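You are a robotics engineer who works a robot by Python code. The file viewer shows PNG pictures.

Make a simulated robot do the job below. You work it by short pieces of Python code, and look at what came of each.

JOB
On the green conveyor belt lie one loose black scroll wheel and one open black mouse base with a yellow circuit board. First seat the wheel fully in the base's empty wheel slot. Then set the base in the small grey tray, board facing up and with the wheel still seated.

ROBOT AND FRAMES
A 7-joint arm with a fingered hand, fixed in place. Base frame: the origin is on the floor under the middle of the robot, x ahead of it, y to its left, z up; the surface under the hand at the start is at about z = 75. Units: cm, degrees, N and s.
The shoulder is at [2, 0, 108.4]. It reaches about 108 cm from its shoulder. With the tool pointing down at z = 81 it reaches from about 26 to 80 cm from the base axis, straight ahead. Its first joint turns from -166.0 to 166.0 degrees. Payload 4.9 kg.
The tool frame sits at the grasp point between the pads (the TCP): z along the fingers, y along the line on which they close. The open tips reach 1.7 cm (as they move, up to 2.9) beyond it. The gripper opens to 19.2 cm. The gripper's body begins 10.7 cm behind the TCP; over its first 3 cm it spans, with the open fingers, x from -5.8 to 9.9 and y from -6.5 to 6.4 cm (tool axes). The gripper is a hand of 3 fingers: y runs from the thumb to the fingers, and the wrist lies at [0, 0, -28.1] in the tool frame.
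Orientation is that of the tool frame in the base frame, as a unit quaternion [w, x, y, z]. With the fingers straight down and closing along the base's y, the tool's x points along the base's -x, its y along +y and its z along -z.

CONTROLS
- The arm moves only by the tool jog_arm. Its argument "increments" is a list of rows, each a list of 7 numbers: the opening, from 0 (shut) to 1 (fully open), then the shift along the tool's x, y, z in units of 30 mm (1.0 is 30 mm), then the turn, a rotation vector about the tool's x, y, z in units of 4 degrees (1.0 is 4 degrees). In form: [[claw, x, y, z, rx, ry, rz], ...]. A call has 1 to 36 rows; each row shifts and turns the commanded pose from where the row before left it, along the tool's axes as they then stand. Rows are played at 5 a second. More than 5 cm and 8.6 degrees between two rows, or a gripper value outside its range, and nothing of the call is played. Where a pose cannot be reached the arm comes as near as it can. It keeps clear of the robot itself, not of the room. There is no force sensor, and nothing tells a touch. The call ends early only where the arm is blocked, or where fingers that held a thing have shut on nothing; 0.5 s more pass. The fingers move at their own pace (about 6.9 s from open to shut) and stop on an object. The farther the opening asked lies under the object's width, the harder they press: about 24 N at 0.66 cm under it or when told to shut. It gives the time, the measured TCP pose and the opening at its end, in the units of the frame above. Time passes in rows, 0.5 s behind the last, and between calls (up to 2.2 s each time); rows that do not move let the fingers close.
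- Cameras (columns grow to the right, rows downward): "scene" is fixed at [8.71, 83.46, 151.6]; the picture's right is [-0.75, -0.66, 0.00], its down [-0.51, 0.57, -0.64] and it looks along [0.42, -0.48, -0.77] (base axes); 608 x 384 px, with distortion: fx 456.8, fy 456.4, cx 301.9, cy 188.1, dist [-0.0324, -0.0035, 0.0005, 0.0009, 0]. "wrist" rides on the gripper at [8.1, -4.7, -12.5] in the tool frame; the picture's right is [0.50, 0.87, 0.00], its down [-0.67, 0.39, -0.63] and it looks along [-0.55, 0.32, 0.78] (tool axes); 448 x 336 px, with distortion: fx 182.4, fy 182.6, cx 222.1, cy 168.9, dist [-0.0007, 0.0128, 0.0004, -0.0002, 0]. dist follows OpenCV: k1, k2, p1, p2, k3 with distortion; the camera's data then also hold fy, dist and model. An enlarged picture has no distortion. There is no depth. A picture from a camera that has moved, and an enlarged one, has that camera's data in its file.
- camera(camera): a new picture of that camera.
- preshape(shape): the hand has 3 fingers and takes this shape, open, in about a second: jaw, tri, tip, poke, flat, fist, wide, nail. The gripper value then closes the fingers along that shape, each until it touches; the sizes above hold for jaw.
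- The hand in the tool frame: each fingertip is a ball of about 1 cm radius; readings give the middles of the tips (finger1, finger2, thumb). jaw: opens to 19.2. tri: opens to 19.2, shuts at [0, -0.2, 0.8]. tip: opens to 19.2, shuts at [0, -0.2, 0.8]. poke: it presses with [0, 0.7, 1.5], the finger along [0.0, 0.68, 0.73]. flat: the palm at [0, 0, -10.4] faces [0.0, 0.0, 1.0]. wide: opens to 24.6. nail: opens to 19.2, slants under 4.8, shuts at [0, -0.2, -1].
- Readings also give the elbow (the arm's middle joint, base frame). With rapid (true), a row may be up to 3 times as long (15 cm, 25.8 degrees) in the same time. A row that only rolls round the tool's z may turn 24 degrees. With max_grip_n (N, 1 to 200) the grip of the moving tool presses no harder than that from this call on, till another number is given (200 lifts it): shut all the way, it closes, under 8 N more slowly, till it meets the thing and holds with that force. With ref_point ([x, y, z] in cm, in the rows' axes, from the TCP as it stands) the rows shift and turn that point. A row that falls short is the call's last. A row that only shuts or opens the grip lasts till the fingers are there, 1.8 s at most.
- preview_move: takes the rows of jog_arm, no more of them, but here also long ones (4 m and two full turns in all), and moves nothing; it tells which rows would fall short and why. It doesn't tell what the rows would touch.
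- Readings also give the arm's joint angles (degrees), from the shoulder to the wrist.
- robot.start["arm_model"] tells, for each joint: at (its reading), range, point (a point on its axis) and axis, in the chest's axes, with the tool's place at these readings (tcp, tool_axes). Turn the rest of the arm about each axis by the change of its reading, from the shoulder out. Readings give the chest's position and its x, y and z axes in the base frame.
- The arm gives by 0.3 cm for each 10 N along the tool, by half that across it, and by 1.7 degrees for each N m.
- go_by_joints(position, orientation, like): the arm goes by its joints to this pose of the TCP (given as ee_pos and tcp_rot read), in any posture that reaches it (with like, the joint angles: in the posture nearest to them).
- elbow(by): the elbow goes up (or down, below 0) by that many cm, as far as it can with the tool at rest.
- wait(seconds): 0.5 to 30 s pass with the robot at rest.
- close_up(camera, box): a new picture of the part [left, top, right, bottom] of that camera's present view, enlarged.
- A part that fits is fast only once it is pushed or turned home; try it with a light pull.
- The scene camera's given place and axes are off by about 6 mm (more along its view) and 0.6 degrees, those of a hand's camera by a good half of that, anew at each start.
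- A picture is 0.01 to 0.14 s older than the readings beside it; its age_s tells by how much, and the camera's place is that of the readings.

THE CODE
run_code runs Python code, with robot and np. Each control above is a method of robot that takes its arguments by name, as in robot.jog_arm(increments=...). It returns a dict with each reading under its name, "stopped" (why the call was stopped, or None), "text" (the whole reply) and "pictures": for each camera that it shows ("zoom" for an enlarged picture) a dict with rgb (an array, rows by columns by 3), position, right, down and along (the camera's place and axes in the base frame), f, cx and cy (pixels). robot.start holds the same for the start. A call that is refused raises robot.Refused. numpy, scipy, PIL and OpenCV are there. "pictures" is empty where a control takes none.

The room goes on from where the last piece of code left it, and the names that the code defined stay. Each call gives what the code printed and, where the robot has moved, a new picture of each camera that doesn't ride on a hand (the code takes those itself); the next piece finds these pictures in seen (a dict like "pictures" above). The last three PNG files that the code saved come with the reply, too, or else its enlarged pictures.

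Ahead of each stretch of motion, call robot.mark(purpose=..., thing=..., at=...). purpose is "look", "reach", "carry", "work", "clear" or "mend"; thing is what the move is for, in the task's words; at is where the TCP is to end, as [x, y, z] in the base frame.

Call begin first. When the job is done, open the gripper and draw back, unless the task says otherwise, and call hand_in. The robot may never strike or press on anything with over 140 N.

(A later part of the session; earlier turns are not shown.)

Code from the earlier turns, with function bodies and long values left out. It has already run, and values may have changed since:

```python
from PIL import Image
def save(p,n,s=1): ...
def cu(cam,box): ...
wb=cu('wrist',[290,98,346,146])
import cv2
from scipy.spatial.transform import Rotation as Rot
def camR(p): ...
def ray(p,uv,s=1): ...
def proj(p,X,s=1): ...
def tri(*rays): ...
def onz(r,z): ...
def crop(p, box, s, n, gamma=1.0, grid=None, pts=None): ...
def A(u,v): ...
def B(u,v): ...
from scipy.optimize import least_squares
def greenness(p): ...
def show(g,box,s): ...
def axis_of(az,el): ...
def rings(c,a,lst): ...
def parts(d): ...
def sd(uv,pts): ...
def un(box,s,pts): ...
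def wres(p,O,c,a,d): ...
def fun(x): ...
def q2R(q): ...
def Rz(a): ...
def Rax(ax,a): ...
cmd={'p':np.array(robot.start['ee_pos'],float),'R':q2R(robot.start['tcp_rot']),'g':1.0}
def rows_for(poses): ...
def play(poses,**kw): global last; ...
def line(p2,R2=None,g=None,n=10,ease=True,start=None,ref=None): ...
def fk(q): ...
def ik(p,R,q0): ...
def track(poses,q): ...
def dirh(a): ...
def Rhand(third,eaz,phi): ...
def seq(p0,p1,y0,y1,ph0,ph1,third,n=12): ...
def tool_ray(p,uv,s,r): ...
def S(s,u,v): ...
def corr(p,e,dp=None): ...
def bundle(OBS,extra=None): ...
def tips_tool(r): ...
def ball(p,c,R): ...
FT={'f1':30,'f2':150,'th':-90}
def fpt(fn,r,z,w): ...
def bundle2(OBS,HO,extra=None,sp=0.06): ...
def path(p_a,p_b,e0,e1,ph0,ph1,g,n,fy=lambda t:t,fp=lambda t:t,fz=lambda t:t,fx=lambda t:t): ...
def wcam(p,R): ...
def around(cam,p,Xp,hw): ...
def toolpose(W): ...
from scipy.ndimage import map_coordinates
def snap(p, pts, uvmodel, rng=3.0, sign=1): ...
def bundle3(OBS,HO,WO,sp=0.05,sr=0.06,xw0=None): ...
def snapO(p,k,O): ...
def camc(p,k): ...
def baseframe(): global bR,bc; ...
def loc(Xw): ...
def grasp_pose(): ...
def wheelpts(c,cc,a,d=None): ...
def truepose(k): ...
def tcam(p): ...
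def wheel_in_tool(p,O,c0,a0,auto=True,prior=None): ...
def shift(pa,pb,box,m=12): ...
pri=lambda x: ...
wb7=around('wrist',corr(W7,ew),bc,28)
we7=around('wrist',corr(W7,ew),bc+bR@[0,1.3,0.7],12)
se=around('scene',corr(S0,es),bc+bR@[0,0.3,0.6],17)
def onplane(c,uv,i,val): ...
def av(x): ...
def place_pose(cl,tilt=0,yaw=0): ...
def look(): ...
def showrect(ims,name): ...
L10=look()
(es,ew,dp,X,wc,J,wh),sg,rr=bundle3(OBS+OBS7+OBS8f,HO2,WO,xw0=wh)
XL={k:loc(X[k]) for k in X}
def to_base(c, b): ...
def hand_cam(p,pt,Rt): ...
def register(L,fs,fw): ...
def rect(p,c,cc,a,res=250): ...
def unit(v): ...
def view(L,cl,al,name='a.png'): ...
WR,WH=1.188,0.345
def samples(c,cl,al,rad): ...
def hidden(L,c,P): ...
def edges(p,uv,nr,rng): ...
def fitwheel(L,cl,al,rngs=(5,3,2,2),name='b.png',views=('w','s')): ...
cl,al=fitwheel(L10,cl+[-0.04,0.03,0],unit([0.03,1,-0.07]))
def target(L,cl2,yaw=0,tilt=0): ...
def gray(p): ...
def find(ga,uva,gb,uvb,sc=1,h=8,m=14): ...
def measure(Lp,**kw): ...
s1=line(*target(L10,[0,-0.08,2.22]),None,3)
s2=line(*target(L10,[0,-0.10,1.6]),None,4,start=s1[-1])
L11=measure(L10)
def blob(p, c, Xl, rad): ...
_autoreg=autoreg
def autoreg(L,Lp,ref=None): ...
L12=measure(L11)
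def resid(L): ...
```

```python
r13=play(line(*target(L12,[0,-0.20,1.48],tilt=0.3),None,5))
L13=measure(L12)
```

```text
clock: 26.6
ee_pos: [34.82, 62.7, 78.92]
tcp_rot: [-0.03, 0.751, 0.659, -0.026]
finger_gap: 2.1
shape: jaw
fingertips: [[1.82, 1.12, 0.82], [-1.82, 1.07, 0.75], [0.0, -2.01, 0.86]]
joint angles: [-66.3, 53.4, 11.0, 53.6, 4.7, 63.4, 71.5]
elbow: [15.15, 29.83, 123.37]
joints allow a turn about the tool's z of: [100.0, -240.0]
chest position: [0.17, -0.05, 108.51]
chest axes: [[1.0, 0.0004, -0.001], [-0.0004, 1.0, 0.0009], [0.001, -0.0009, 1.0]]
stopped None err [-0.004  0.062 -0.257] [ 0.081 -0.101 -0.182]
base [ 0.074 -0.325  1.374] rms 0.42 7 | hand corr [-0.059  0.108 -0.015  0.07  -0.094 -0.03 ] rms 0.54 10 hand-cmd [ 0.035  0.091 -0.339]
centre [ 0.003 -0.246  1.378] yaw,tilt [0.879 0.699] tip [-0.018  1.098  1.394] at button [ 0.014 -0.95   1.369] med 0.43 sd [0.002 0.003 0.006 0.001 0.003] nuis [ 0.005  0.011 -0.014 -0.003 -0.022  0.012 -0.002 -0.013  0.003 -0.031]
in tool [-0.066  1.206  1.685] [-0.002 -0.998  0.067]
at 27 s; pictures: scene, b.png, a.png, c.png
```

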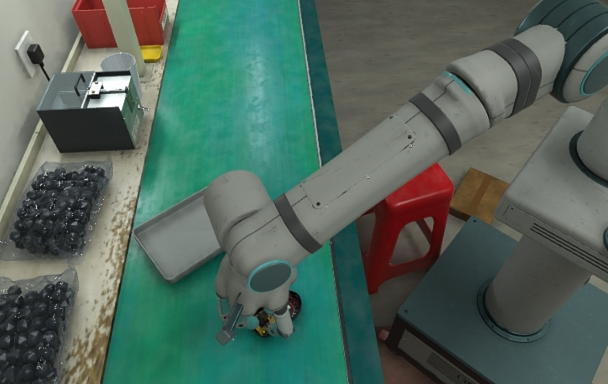

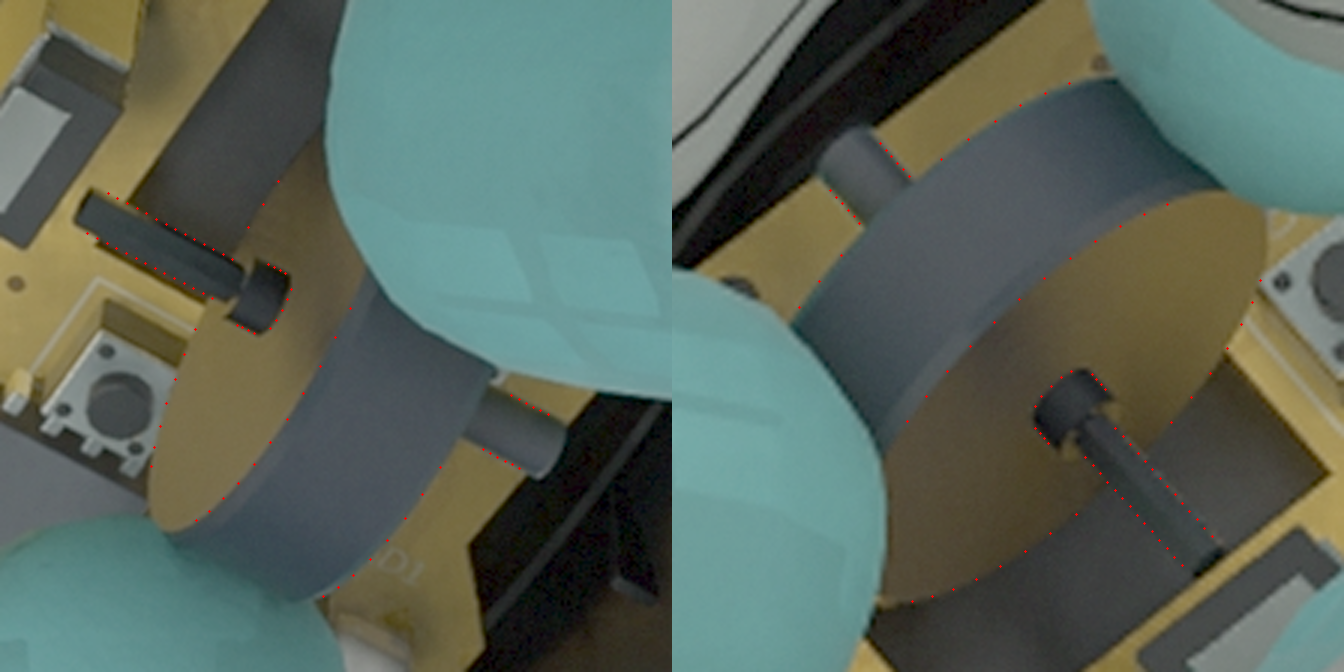

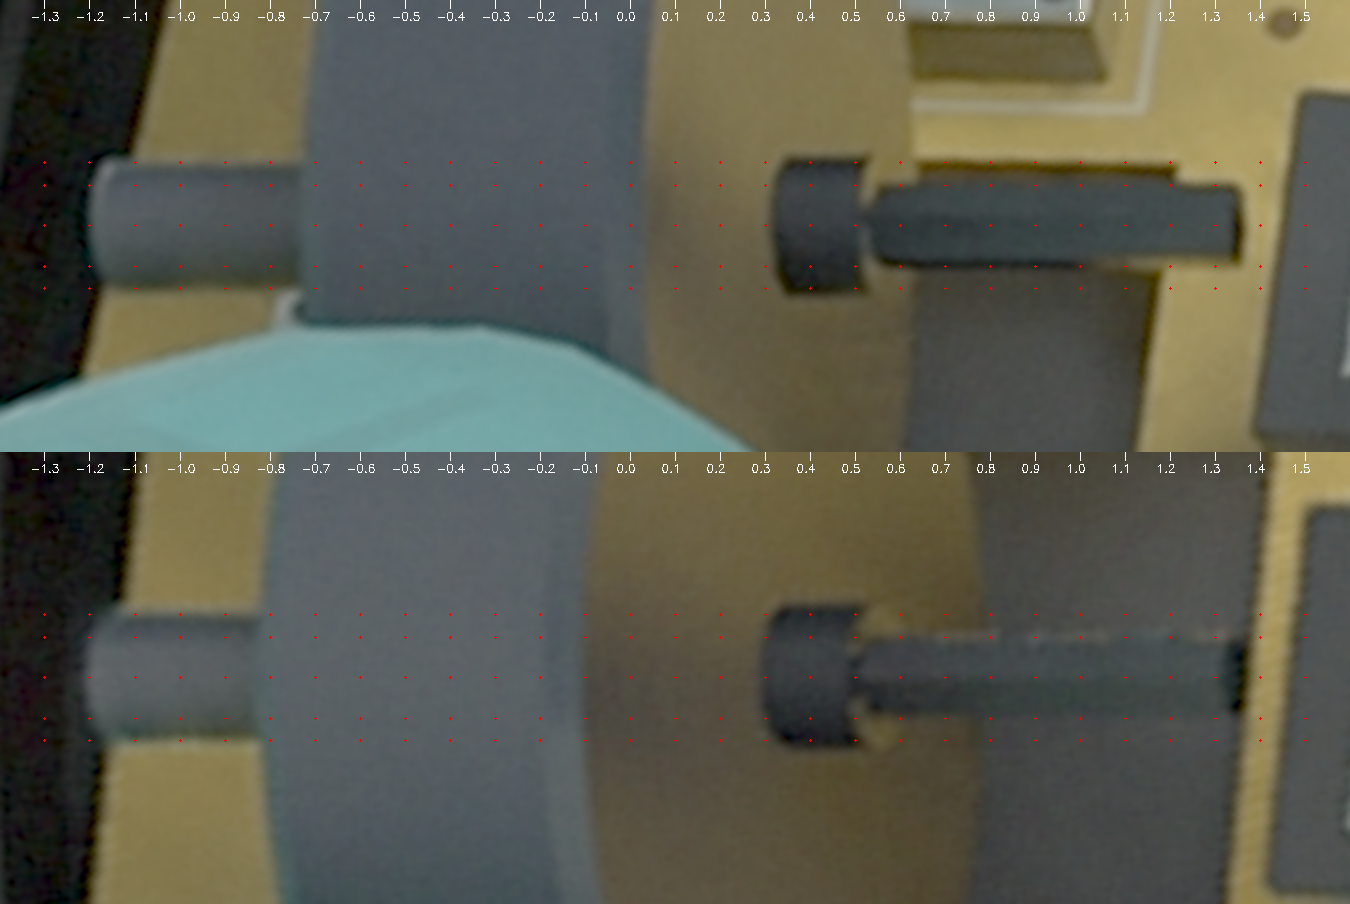

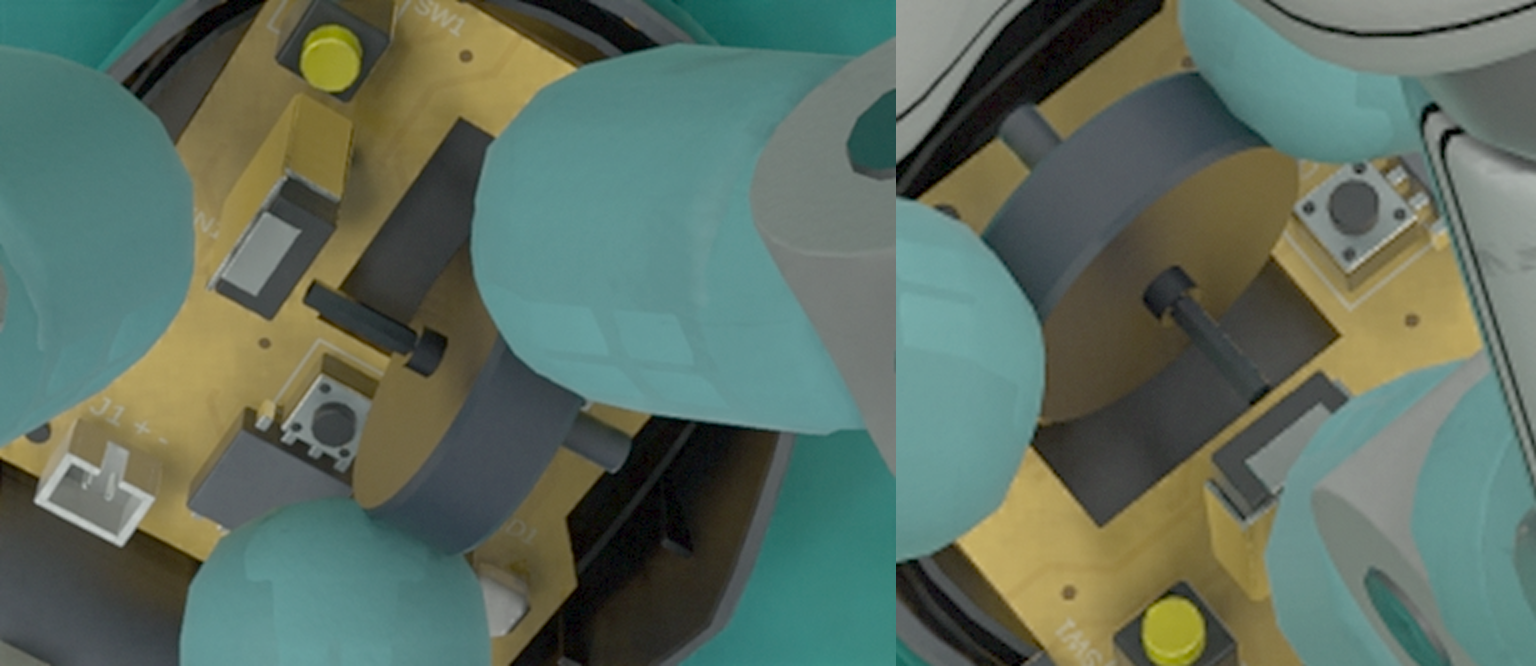

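```python
import io,contextlib
VD={'via1':(-1.4,.7),'via2':(1.4,.7),'via8':(1.4,-.8),'via3':(-.8,-1.7),'via4':(-1.4,-1.65),'via5':(-1.4,-1.4),'via6':(-2,1.7),'via9':(-1.7,1.7),'via7':(-1.4,1.7),'via10':(-1.1,1.7)}
for k,(a,b) in VD.items(): XL[k]=np.array([a*.998,b*.998+.112,0])
def backp(c,uv,z): return onz(ray(c,uv),z)
for p,k_ in[(se,'s'),(wb7,'w7'),(wb,'w0')]:
    c=to_base(camc(p,k_),[0,0,0]);print({k:tuple((backp(c,u,0)-XL[k])[:2].round(3).tolist()) for k in VD for u in[blob(p,c,XL[k],.045)] if u is not None})
# plate edges: points and outward normals
PL=[([.30,l_,1.311],[1,0,0]) for l_ in(1.42,1.47,1.52,1.57)]+[([-.30,l_,1.311],[-1,0,0]) for l_ in(1.42,1.47,1.52,1.57)]+[([f_,1.36,1.311],[0,-1,0]) for f_ in(-.22,-.15,.15,.22)]
TP=[([-.44,l_,1.277],[-1,0,0]) for l_ in(1.24,1.3,1.36,1.42)]+[([f_,1.165,1.277],[0,-1,0]) for f_ in(-.36,-.28,-.2,.2,.28,.36)]
SL=[([-.988,l_,0],[-1,0,0]) for l_ in(.3,.4,.5)]+[([.988,l_,0],[1,0,0]) for l_ in(.3,.4,.5)]+[([f_,.605,0],[0,1,0]) for f_ in(-.85,-.7,.7,.85)]
def edgeoff(p,c,EL,rng=2.5):
    P=np.array([e[0] for e in EL]);Nn=np.array([e[1] for e in EL],float);uv=proj(c,P);tg=proj(c,P+.01*np.cross(Nn,[0,0,1]))-uv;tg/=np.linalg.norm(tg,axis=1)[:,None];nr=np.c_[-tg[:,1],tg[:,0]]
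    e,m=edges(p,uv,nr,rng);return np.array([(backp(c,e[i],P[i,2])-P[i])@Nn[i] for i in range(len(P))]),m
def register2(L):
    for it in range(2):
        fs={k:u for k in VD for u in[blob(L['s'],L['cs'],XL[k],.045)] if u is not None}
        fw={(im,k):u for im in('w','wf') for k in list(VD)+['hole2'] for u in[blob(L[im],L['c'+im],XL[k],.045 if k[0]=='v' else .09)] if u is not None}
        with contextlib.redirect_stdout(io.StringIO()) if it==0 else contextlib.nullcontext(): register(L,fs,fw)
def report(L):
    for im in('w','s'):
        for nm,EL in(('plate',PL),('top',TP),('slot',SL)):
            o,m=edgeoff(L[im],L['c'+im],EL);o[(m<3)|hidden2(L,L['c'+im],np.array([e[0] for e in EL]))]=np.nan;print(im,nm,(o*1000).round(0))
def hidden2(L,c,P):
    D=np.array(c['position'])-P;D/=np.linalg.norm(D,axis=1)[:,None];return hidden(L,c,P+0.12*D)
for p,k_ in[(se,'s'),(we7,'w7')]:
    for nm,EL in(('plate',PL),('top',TP),('slot',SL)): print(k_,nm,(edgeoff(p,to_base(camc(p,k_),[0,0,0]),EL)[0]*1000).round(0))
L14=measure(L13)
for L in(L12,L14):
    L['fs0'],L['fw0']=L['fs'],L['fw'];register2(L);resid(L);report(L);fitwheel(L,L['cl'],L['al'])
```

```text
{'via1': (0.001, 0.008), 'via2': (0.004, 0.002), 'via8': (0.001, -0.004), 'via3': (-0.007, -0.001), 'via4': (-0.004, 0.001), 'via5': (-0.005, -0.0), 'via6': (0.002, 0.016), 'via9': (0.002, 0.014), 'via7': (0.004, 0.014), 'via10': (0.004, 0.013)}
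{'via1': (-0.004, 0.0), 'via2': (-0.006, -0.003), 'via8': (-0.008, -0.007), 'via3': (-0.012, -0.005), 'via4': (-0.008, -0.004), 'via5': (-0.008, -0.005), 'via6': (-0.005, 0.004), 'via9': (-0.003, 0.003), 'via7': (-0.002, 0.003), 'via10': (-0.002, 0.004)}
{'via1': (0.001, 0.001), 'via2': (-0.002, -0.004), 'via3': (-0.007, -0.005), 'via4': (-0.004, -0.005), 'via5': (-0.004, -0.005), 'via6': (0.001, 0.006), 'via9': (0.003, 0.005), 'via7': (0.004, 0.006), 'via10': (0.004, 0.005)}
s plate [-0. -4. -5. -0. -1. -1. -1. -1. -2. -1. -1. -1.]
s top [ 8. 13. 23. 21. -4. -3. -2. -2.  0. -2.]
s slot [6. 4. 6. 6. 6. 6. 5. 5. 3. 4.]
w7 plate [ 4.  4.  3.  3. -1. -1. -1. -3. -3. -5. -3. -1.]
w7 top [  5.   4.   5.   4.  -9. -10. -11.  11.  -9.  11.]
w7 slot [ 10. -22. -25.   1.   0.   1.  -6.  -6.  -3.  -4.]
base [ 0.076 -0.324  1.339] rms 0.46 7 | hand corr [-0.043  0.097 -0.022  0.013 -0.145 -0.028] rms 0.48 10 hand-cmd [ 0.025  0.079 -0.365]
centre [ 0.014 -0.24   1.399] yaw,tilt [0.644 1.413] tip [-0.001  1.104  1.433] at button [ 0.022 -0.95   1.382] med 0.6 sd [0.003 0.003 0.006 0.001 0.003] nuis [ 0.035  0.052 -0.014 -0.046 -0.004 -0.012 -0.047 -0.013 -0.036 -0.013]
in tool [-0.041  1.181  1.641] [ 0.003 -0.999  0.054]
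base [ 0.068 -0.292  1.652] rms 0.35 5 | hand corr [ 0.023  0.105 -0.017  0.008 -0.007  0.004] rms 0.14 18 hand-cmd [-0.021  0.42  -0.257]
{'via1': (-0.2, -0.5), 'via2': (-0.0, -0.7), 'via3': (-0.1, 0.5), 'via4': (0.2, 0.3), 'via5': (0.1, 0.3)}
{'via1': (-0.1, -0.1), 'via2': (-0.0, -0.3), 'via4': (-0.0, -0.1), 'via5': (0.0, -0.0), 'via6': (0.1, -0.1), 'via9': (0.0, 0.0), 'via7': (0.0, 0.0), 'via10': (-0.1, 0.1), 'hole2': (-0.1, -0.5)}
w plate [-3. -3. -4. -3.  9.  7.  6.  6. nan nan  7.  7.]
w top [ 3.  5.  6.  6. 11. 13. nan 11. 12. 15.]
w slot [17. 34. 34. nan nan nan nan -6. nan nan]
s plate [-1. -3.  3.  5.  2.  3.  1.  4. -4. -7. -7. -4.]
s top [ 8. 15. 21.  9. -3. -3. -2. -2. -1. -3.]
s slot [ 7.  6.  5. nan  5.  7.  6.  6.  5.  6.]
centre [-0.004  0.177  1.545] yaw,tilt [-0.716  2.882] tip [0.013 1.52  1.612] at button [-0.018 -0.95   1.488] med 0.35 sd [0.002 0.003 0.005 0.001 0.003] nuis [ 0.006  0.007 -0.013  0.021 -0.036  0.011  0.    -0.017 -0.002 -0.022]
in tool [-0.017  1.148  1.559] [ 0.012 -0.997  0.076]
base [ 0.077 -0.325  1.341] rms 0.09 2 | hand corr [-0.029  0.098 -0.02   0.005  0.001 -0.022] rms 0.14 4 hand-cmd [ 0.028  0.066 -0.363]
{'via1': (-0.1, 0.1), 'via2': (0.1, -0.1)}
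{'via1': (-0.1, -0.1), 'via2': (0.0, -0.1)}
w plate [-1. -4.  4.  6.  6.  7.  6.  7.  7.  8.  7.  7.]
w top [ 5.  6.  6.  7. 11. 10. 11. 11. 11. 12.]
w slot [ 4.  6.  5. nan  1.  0. -8. nan -3. -2.]
s plate [-2. -0. -4. nan nan nan nan nan nan nan  3.  4.]
s top [13. 13. nan nan  2.  1.  5.  6.  6.  6.]
s slot [11. 10. 10.  3.  1.  3. -0. -1.  1. -1.]
centre [ 0.022 -0.262  1.363] yaw,tilt [-0.05   0.282] tip [0.024 1.083 1.37 ] at button [ 0.022 -0.95   1.36 ] med 0.25 sd [0.002 0.002 0.005 0.001 0.003] nuis [ 0.006  0.01  -0.014  0.01  -0.03   0.01   0.005 -0.013  0.003 -0.028]
in tool [-0.035  1.197  1.675] [ 0.015 -0.997  0.076]
at 27 s; pictures: a.png, c.png, b.png
```

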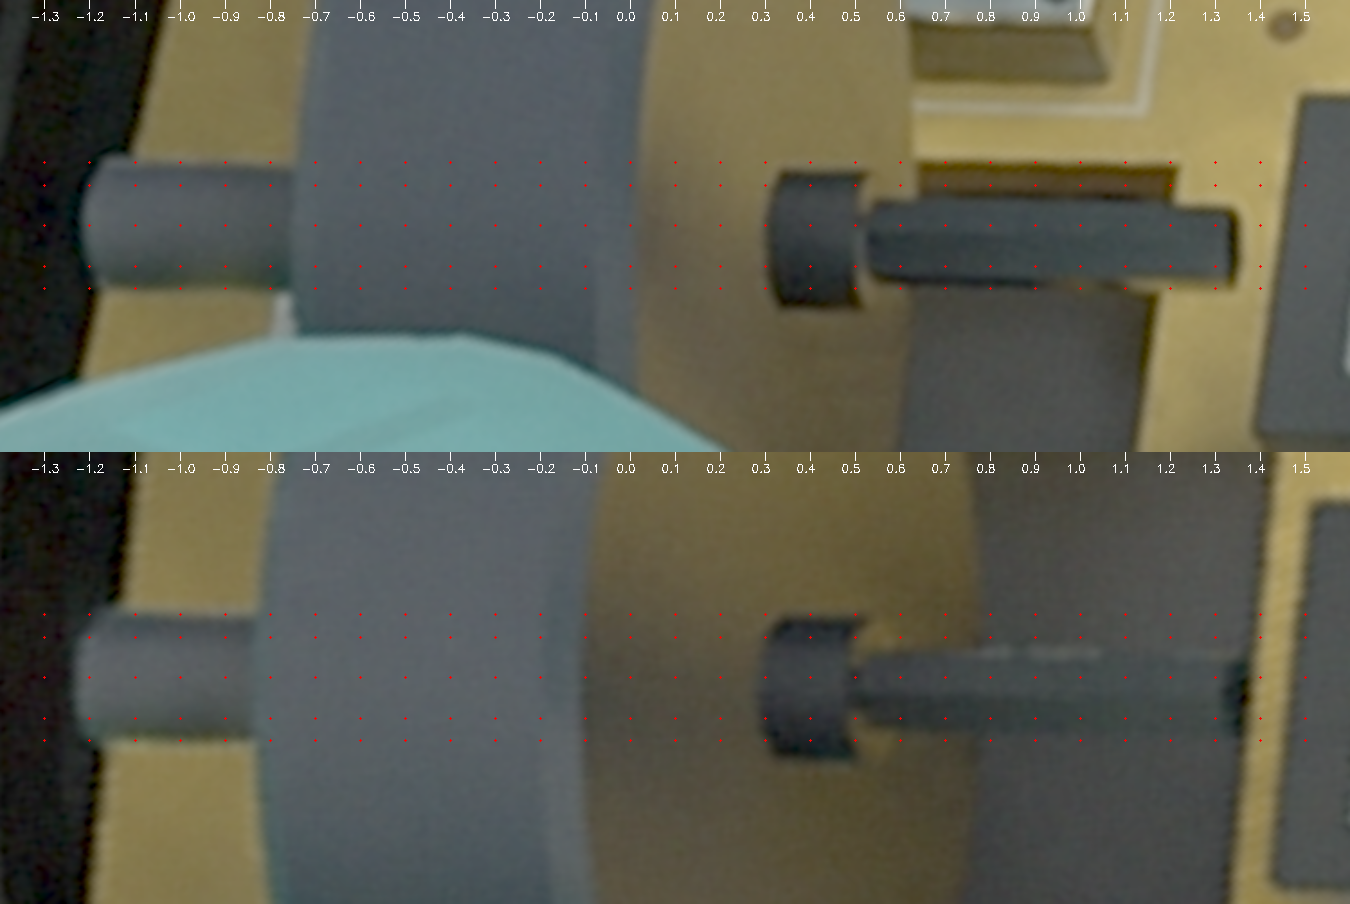

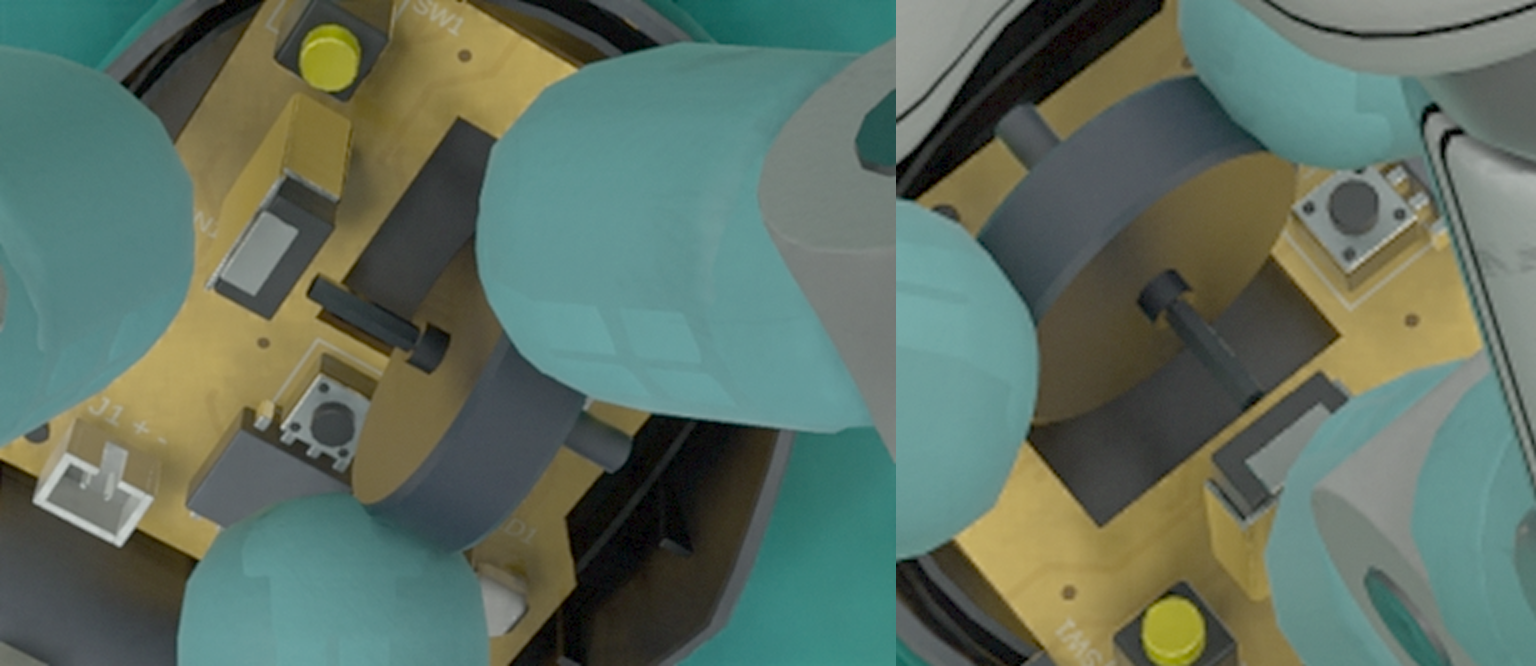

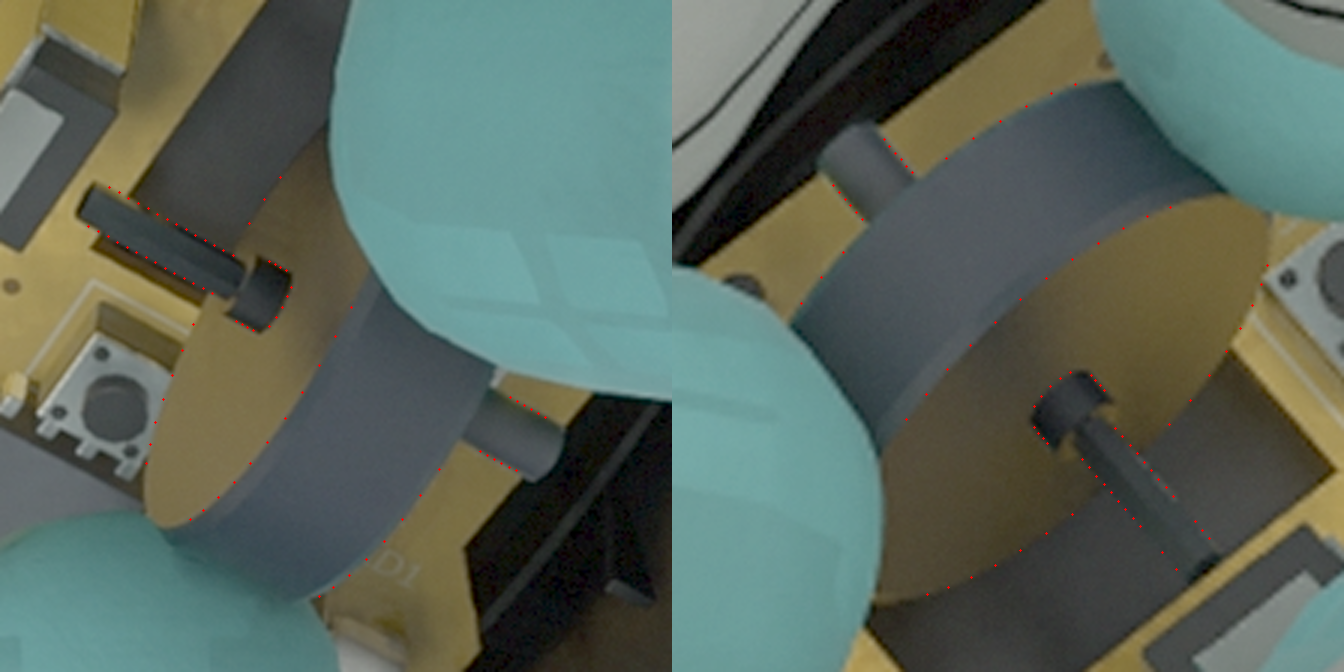

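```python
def measure(Lp,show=True):
    with contextlib.redirect_stdout(io.StringIO()):
        L=look();L['cmd']=(cmd['p'].copy(),cmd['R'].copy());_autoreg(L,Lp,REF)
    L['fs0'],L['fw0']=L['fs'],L['fw'];register3(L)
    b=L['b'];Rb=bR@Rz(b[2]);ob=bc+bR@[b[0],b[1],0]
    cl,al=(L['hand'][0]+L['hand'][1]@Lp['ct']-ob)@Rb,(L['hand'][1]@Lp['at'])@Rb
    with contextlib.redirect_stdout(io.StringIO()): cl,al=fitwheel(L,cl,al,rngs=(6,4))
    cl,al=fitwheel(L,cl,al);view(L,cl,al)
    crop(L['w'],[0,0,448,333],2,'c.png',0.6);a=np.array(Image.open('c.png'));crop(L['s'],[150,25,470,358],2,'c.png',0.55);Image.fromarray(np.hstack([a,np.array(Image.open('c.png'))])).save('c.png')
    return L
def register3(L):
    # vias by their centres, plus the corners of the encoder's plate from its edges
    for it in range(3):
        fs={k:u for k in VD for u in[blob(L['s'],L['cs'],XL[k],.045)] if u is not None}
        fw={(im,k):u for im in('w','wf') for k in list(VD)+['hole2'] for u in[blob(L[im],L['c'+im],XL[k],.045 if k[0]=='v' else .09)] if u is not None}
        for im,dct,key in(('s',fs,'pMid'),('w',fw,('w','pMid'))):
            o,m=edgeoff(L[im],L['c'+im],PL);ok=m>3
            if ok[:2].any() and ok[4:6].any():
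                dct[key]=proj(L['c'+im],XL['pMid']+[(np.median(o[:2])-np.median(o[4:6]))/2,-np.median(o[8:]),0])[0] if abs(np.median(o[:2])+np.median(o[4:6]))<0.015 else None
                if dct[key] is None: del dct[key]
        if len(fs)<2: fs={**L['fs0'],**fs}
        if len({k[1] for k in fw})<3: fw={**L['fw0'],**fw}
        with contextlib.redirect_stdout(io.StringIO()) if it<2 else contextlib.nullcontext(): register(L,fs,fw)
XL['pMid']=np.array([0,1.36,1.311])
for k,(a,b) in VD.items(): XL[k]=np.array([a*.999+.0025*b,b*1.002+.117,0])
REF=L10
def step(L,d,n=4,ease=True): return line(cmd['p']+bR@Rz(L['b'][2])@np.array(d,float),None,None,n,ease)
r15=play(step(L14,[-0.012,0.025,-0.41],5))
L15=measure(L14);resid(L15)
```

```text
clock: 28.3
ee_pos: [34.79, 62.5, 78.63]
tcp_rot: [-0.03, 0.751, 0.659, -0.026]
finger_gap: 2.31
shape: jaw
fingertips: [[1.74, 1.0, 0.8], [-1.8, 1.02, 0.79], [0.0, -2.01, 0.86]]
joint angles: [-66.3, 53.5, 11.1, 53.7, 4.7, 63.1, 71.5]
elbow: [15.06, 29.91, 123.16]
joints allow a turn about the tool's z of: [100.0, -240.0]
chest position: [0.17, -0.05, 108.51]
chest axes: [[1.0, 0.0004, -0.001], [-0.0004, 1.0, 0.0009], [0.001, -0.0009, 1.0]]
stopped None err [-0.007 -0.129 -0.137] [ 0.081 -0.101 -0.182]
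base [ 0.043 -0.305  1.726] rms 0.18 4 | hand corr [-0.022  0.06  -0.034 -0.014  0.008  0.03 ] rms 0.11 7 hand-cmd [-0.006  0.08  -0.227]
centre [ 0.004 -0.222  1.09 ] yaw,tilt [-0.339 -0.176] tip [0.012 1.123 1.086] at button [-0.    -0.95   1.092] med 0.26 sd [0.002 0.002 0.005 0.001 0.002] nuis [ 0.007  0.011 -0.012  0.01  -0.03   0.009  0.007 -0.012  0.    -0.029]
in tool [-0.038  1.176  1.678] [ 0.013 -0.996  0.083]
{'via1': (0.1, -0.1), 'via2': (0.2, -0.1), 'via3': (0.1, 0.2), 'pMid': (-0.4, 0.0)}
{'via1': (0.0, -0.0), 'via2': (-0.2, -0.2), 'via4': (0.1, 0.1), 'pMid': (0.2, 0.0)}
at 28 s; pictures: scene, b.png, a.png, c.png
```

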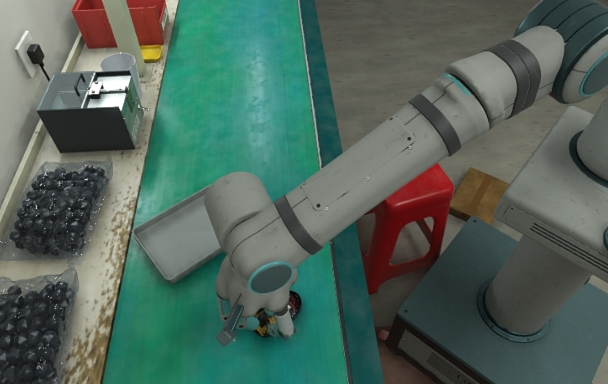

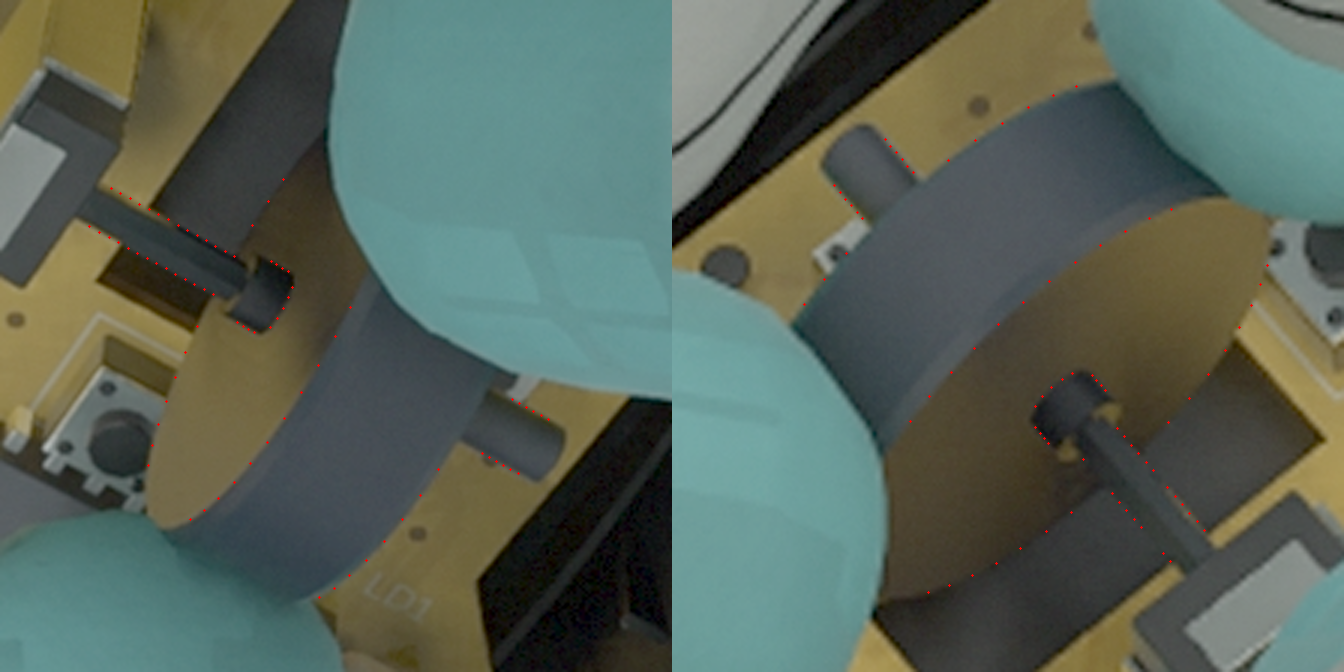

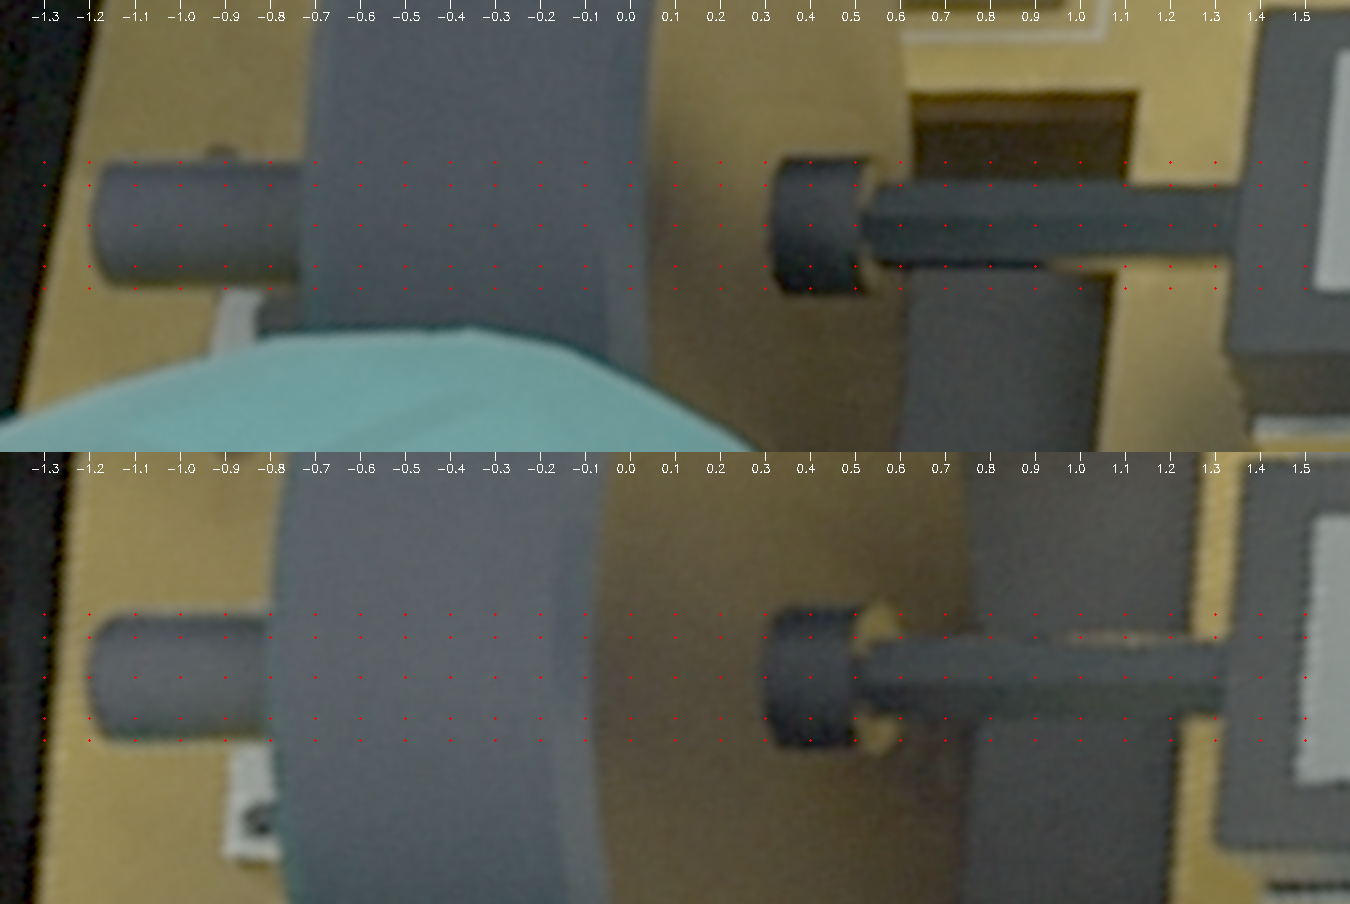

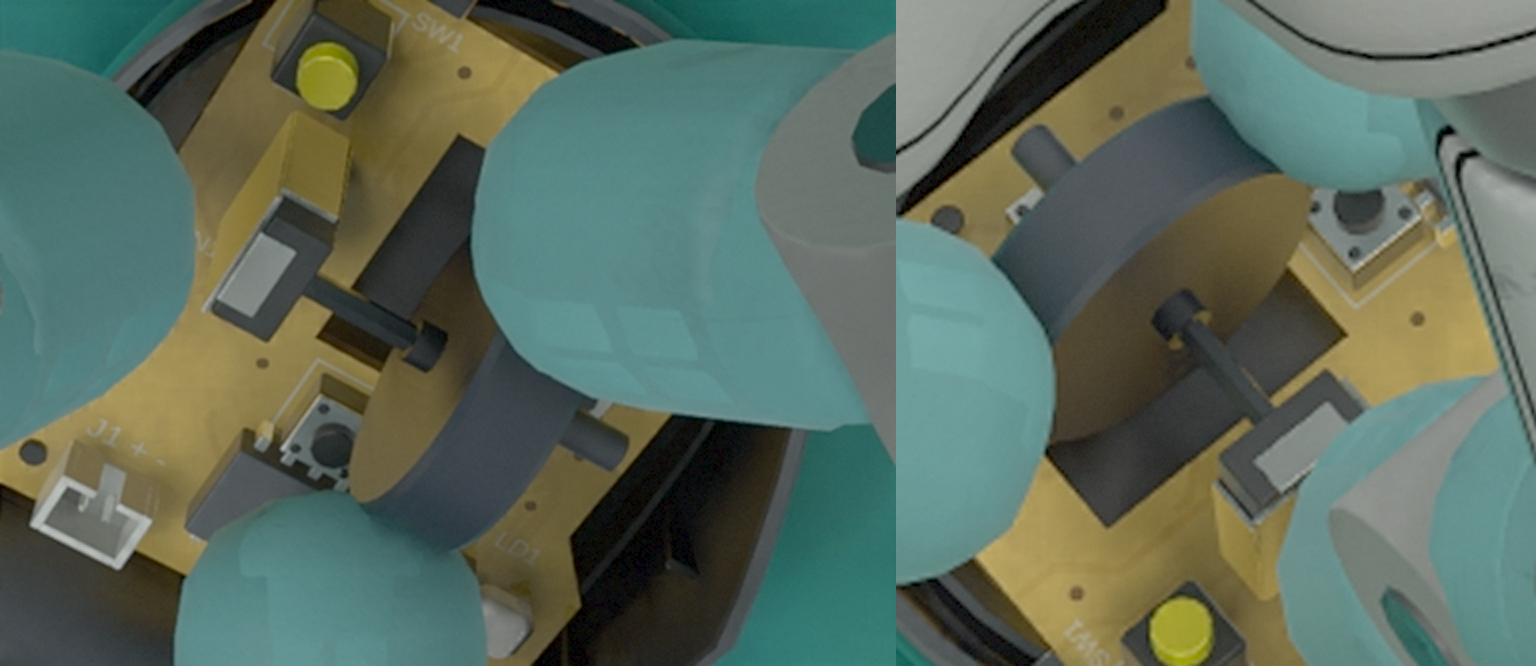

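```python
L16=measure(L15);resid(L16);report(L16)
```

```text
base [ 0.042 -0.303  1.737] rms 0.13 4 | hand corr [-0.023  0.053 -0.054 -0.029 -0.023  0.014] rms 0.15 8 hand-cmd [-0.025  0.077 -0.275]
centre [-0.016 -0.224  1.085] yaw,tilt [-0.193 -0.056] tip [-0.011  1.121  1.084] at button [-0.018 -0.95   1.086] med 0.26 sd [0.002 0.002 0.005 0.001 0.002] nuis [ 0.007  0.009 -0.013  0.013 -0.031  0.01   0.01  -0.012  0.002 -0.028]
in tool [-0.039  1.169  1.635] [ 0.01  -0.997  0.08 ]
{'via1': (0.0, -0.1), 'via2': (0.1, -0.1), 'via3': (0.1, 0.2), 'pMid': (-0.3, -0.0)}
{'via1': (-0.1, -0.1), 'via2': (-0.2, -0.2), 'via4': (-0.1, 0.1), 'pMid': (0.2, -0.1)}
w plate [-2. -0.  2.  1.  5.  3.  4.  1. -1. -1. -1. -1.]
w top [5. 3. 5. 4. 2. 3. 2. 5. 4. 4.]
w slot [ 4.  3.  5. nan nan  4.  0. nan  2.  1.]
s plate [-0. -4. -1.  2.  3.  2. nan nan -5. -2. -1. -3.]
s top [10. 16. 20. 18. -2. -1. -2.  0. -2.  1.]
s slot [6. 5. 7. 6. 5. 5. 4. 4. 8. 6.]
at 28 s; pictures: b.png, a.png, c.png
```

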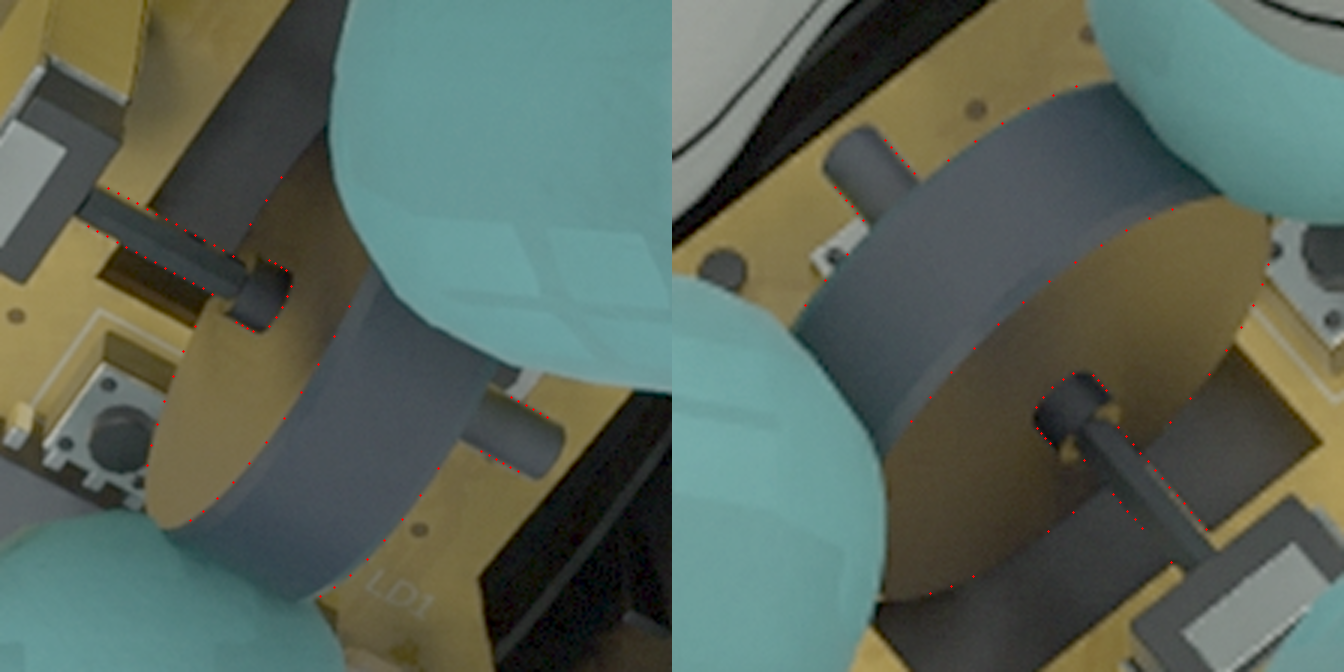

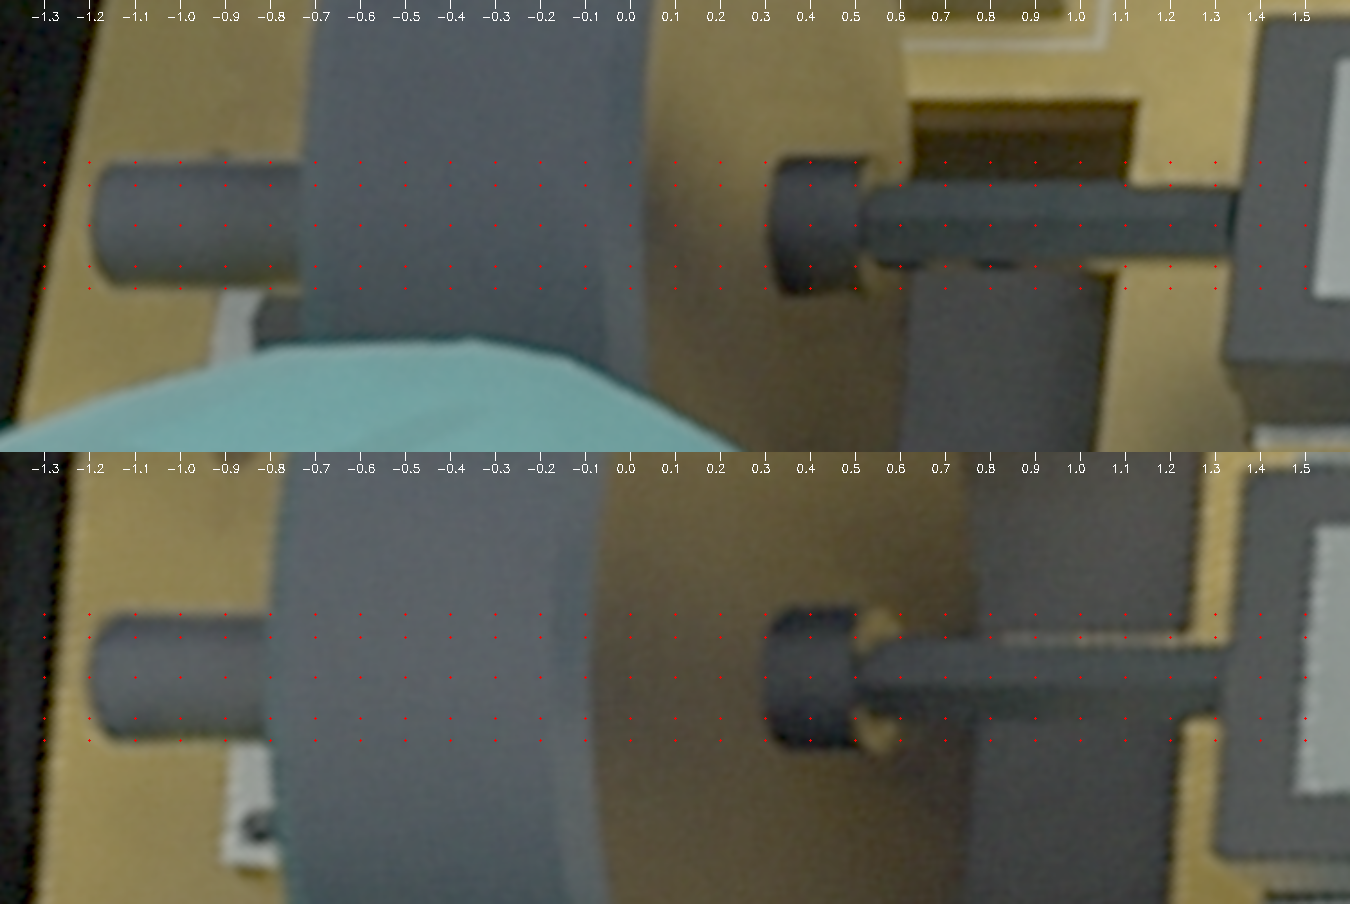

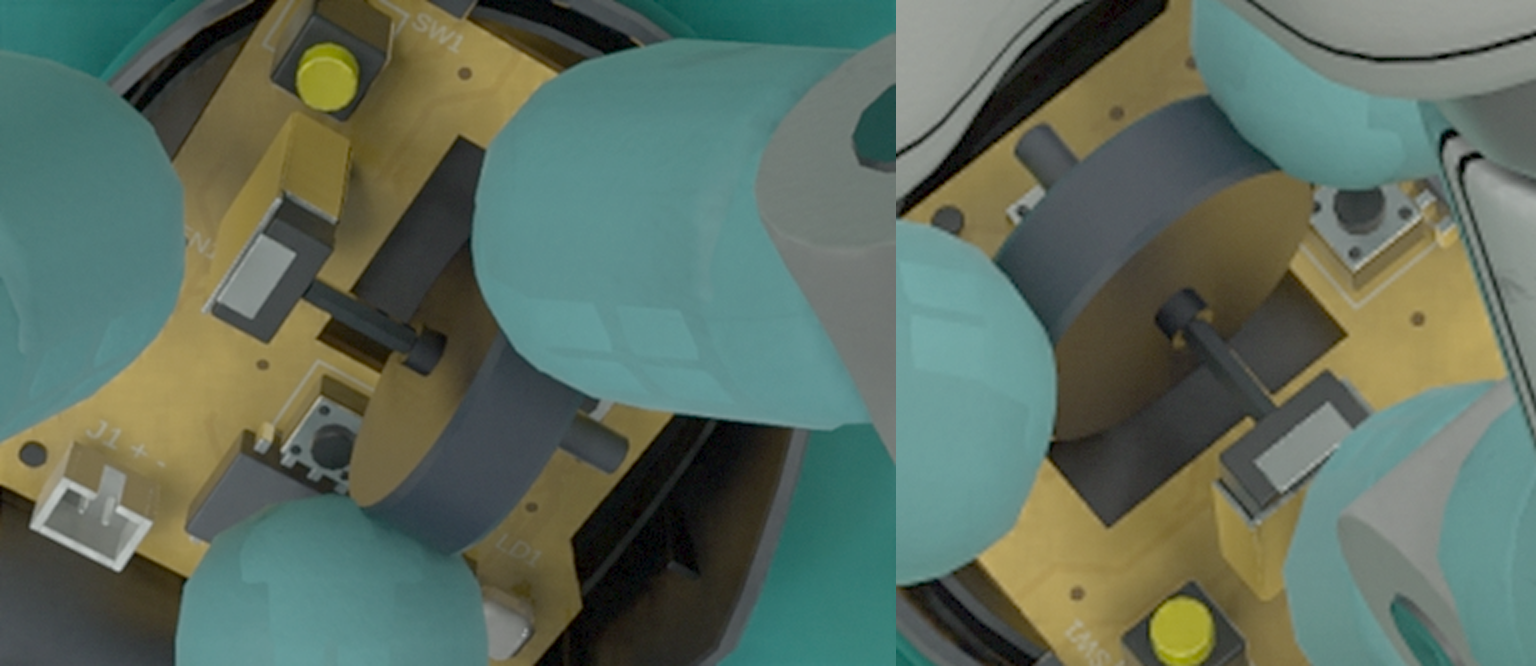

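```python
REF=dict(L16);REF['fs']={k:proj(L16['cs'],XL[k])[0] for k in('via1','via2','slotFL','slotRL','eTF','eTR','pFI','hole')};REF['fw']={(im,k):proj(L16['c'+im],XL[k])[0] for im in('w','wf') for k in('via1','via2','eTR','pFI','pRI','pFO','hole2')}
r17=play(step(L16,[0.003,0.005,-0.215],4))
L17=measure(L16);resid(L17)
```

```text
clock: 29.2
ee_pos: [34.72, 62.67, 78.36]
tcp_rot: [-0.03, 0.751, 0.659, -0.026]
finger_gap: 2.48
shape: jaw
fingertips: [[1.8, 1.1, 0.65], [-1.82, 1.08, 0.8], [-0.02, -2.24, 0.72]]
joint angles: [-66.3, 53.7, 11.2, 53.7, 4.7, 62.9, 71.5]
elbow: [15.46, 29.91, 123.38]
joints allow a turn about the tool's z of: [100.0, -240.0]
chest position: [0.17, -0.05, 108.51]
chest axes: [[1.0, 0.0004, -0.001], [-0.0004, 1.0, 0.0009], [0.001, -0.0009, 1.0]]
stopped None err [-0.073  0.037 -0.192] [ 0.081 -0.101 -0.182]
base [ 0.053 -0.367  1.259] rms 0.12 4 | hand corr [-0.026  0.171 -0.035 -0.01  -0.06   0.012] rms 0.2 10 hand-cmd [-0.025  0.055 -0.257]
centre [ 0.009 -0.23   0.863] yaw,tilt [2.532 0.613] tip [-0.05   1.114  0.877] at button [ 0.041 -0.95   0.855] med 0.32 sd [0.002 0.002 0.005 0.001 0.003] nuis [ 0.008  0.012 -0.012  0.007 -0.032  0.01   0.001 -0.012  0.    -0.025]
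in tool [-0.009  1.225  1.655] [-0.029 -0.997  0.069]
{'via1': (0.0, -0.1), 'via2': (0.2, 0.0), 'via3': (0.0, 0.0), 'pMid': (-0.3, 0.0)}
{'via1': (-0.1, -0.2), 'via2': (-0.2, -0.1), 'via3': (0.1, 0.0), 'via4': (-0.1, 0.1), 'pMid': (0.0, -0.1)}
at 29 s; pictures: scene, b.png, a.png, c.png
```

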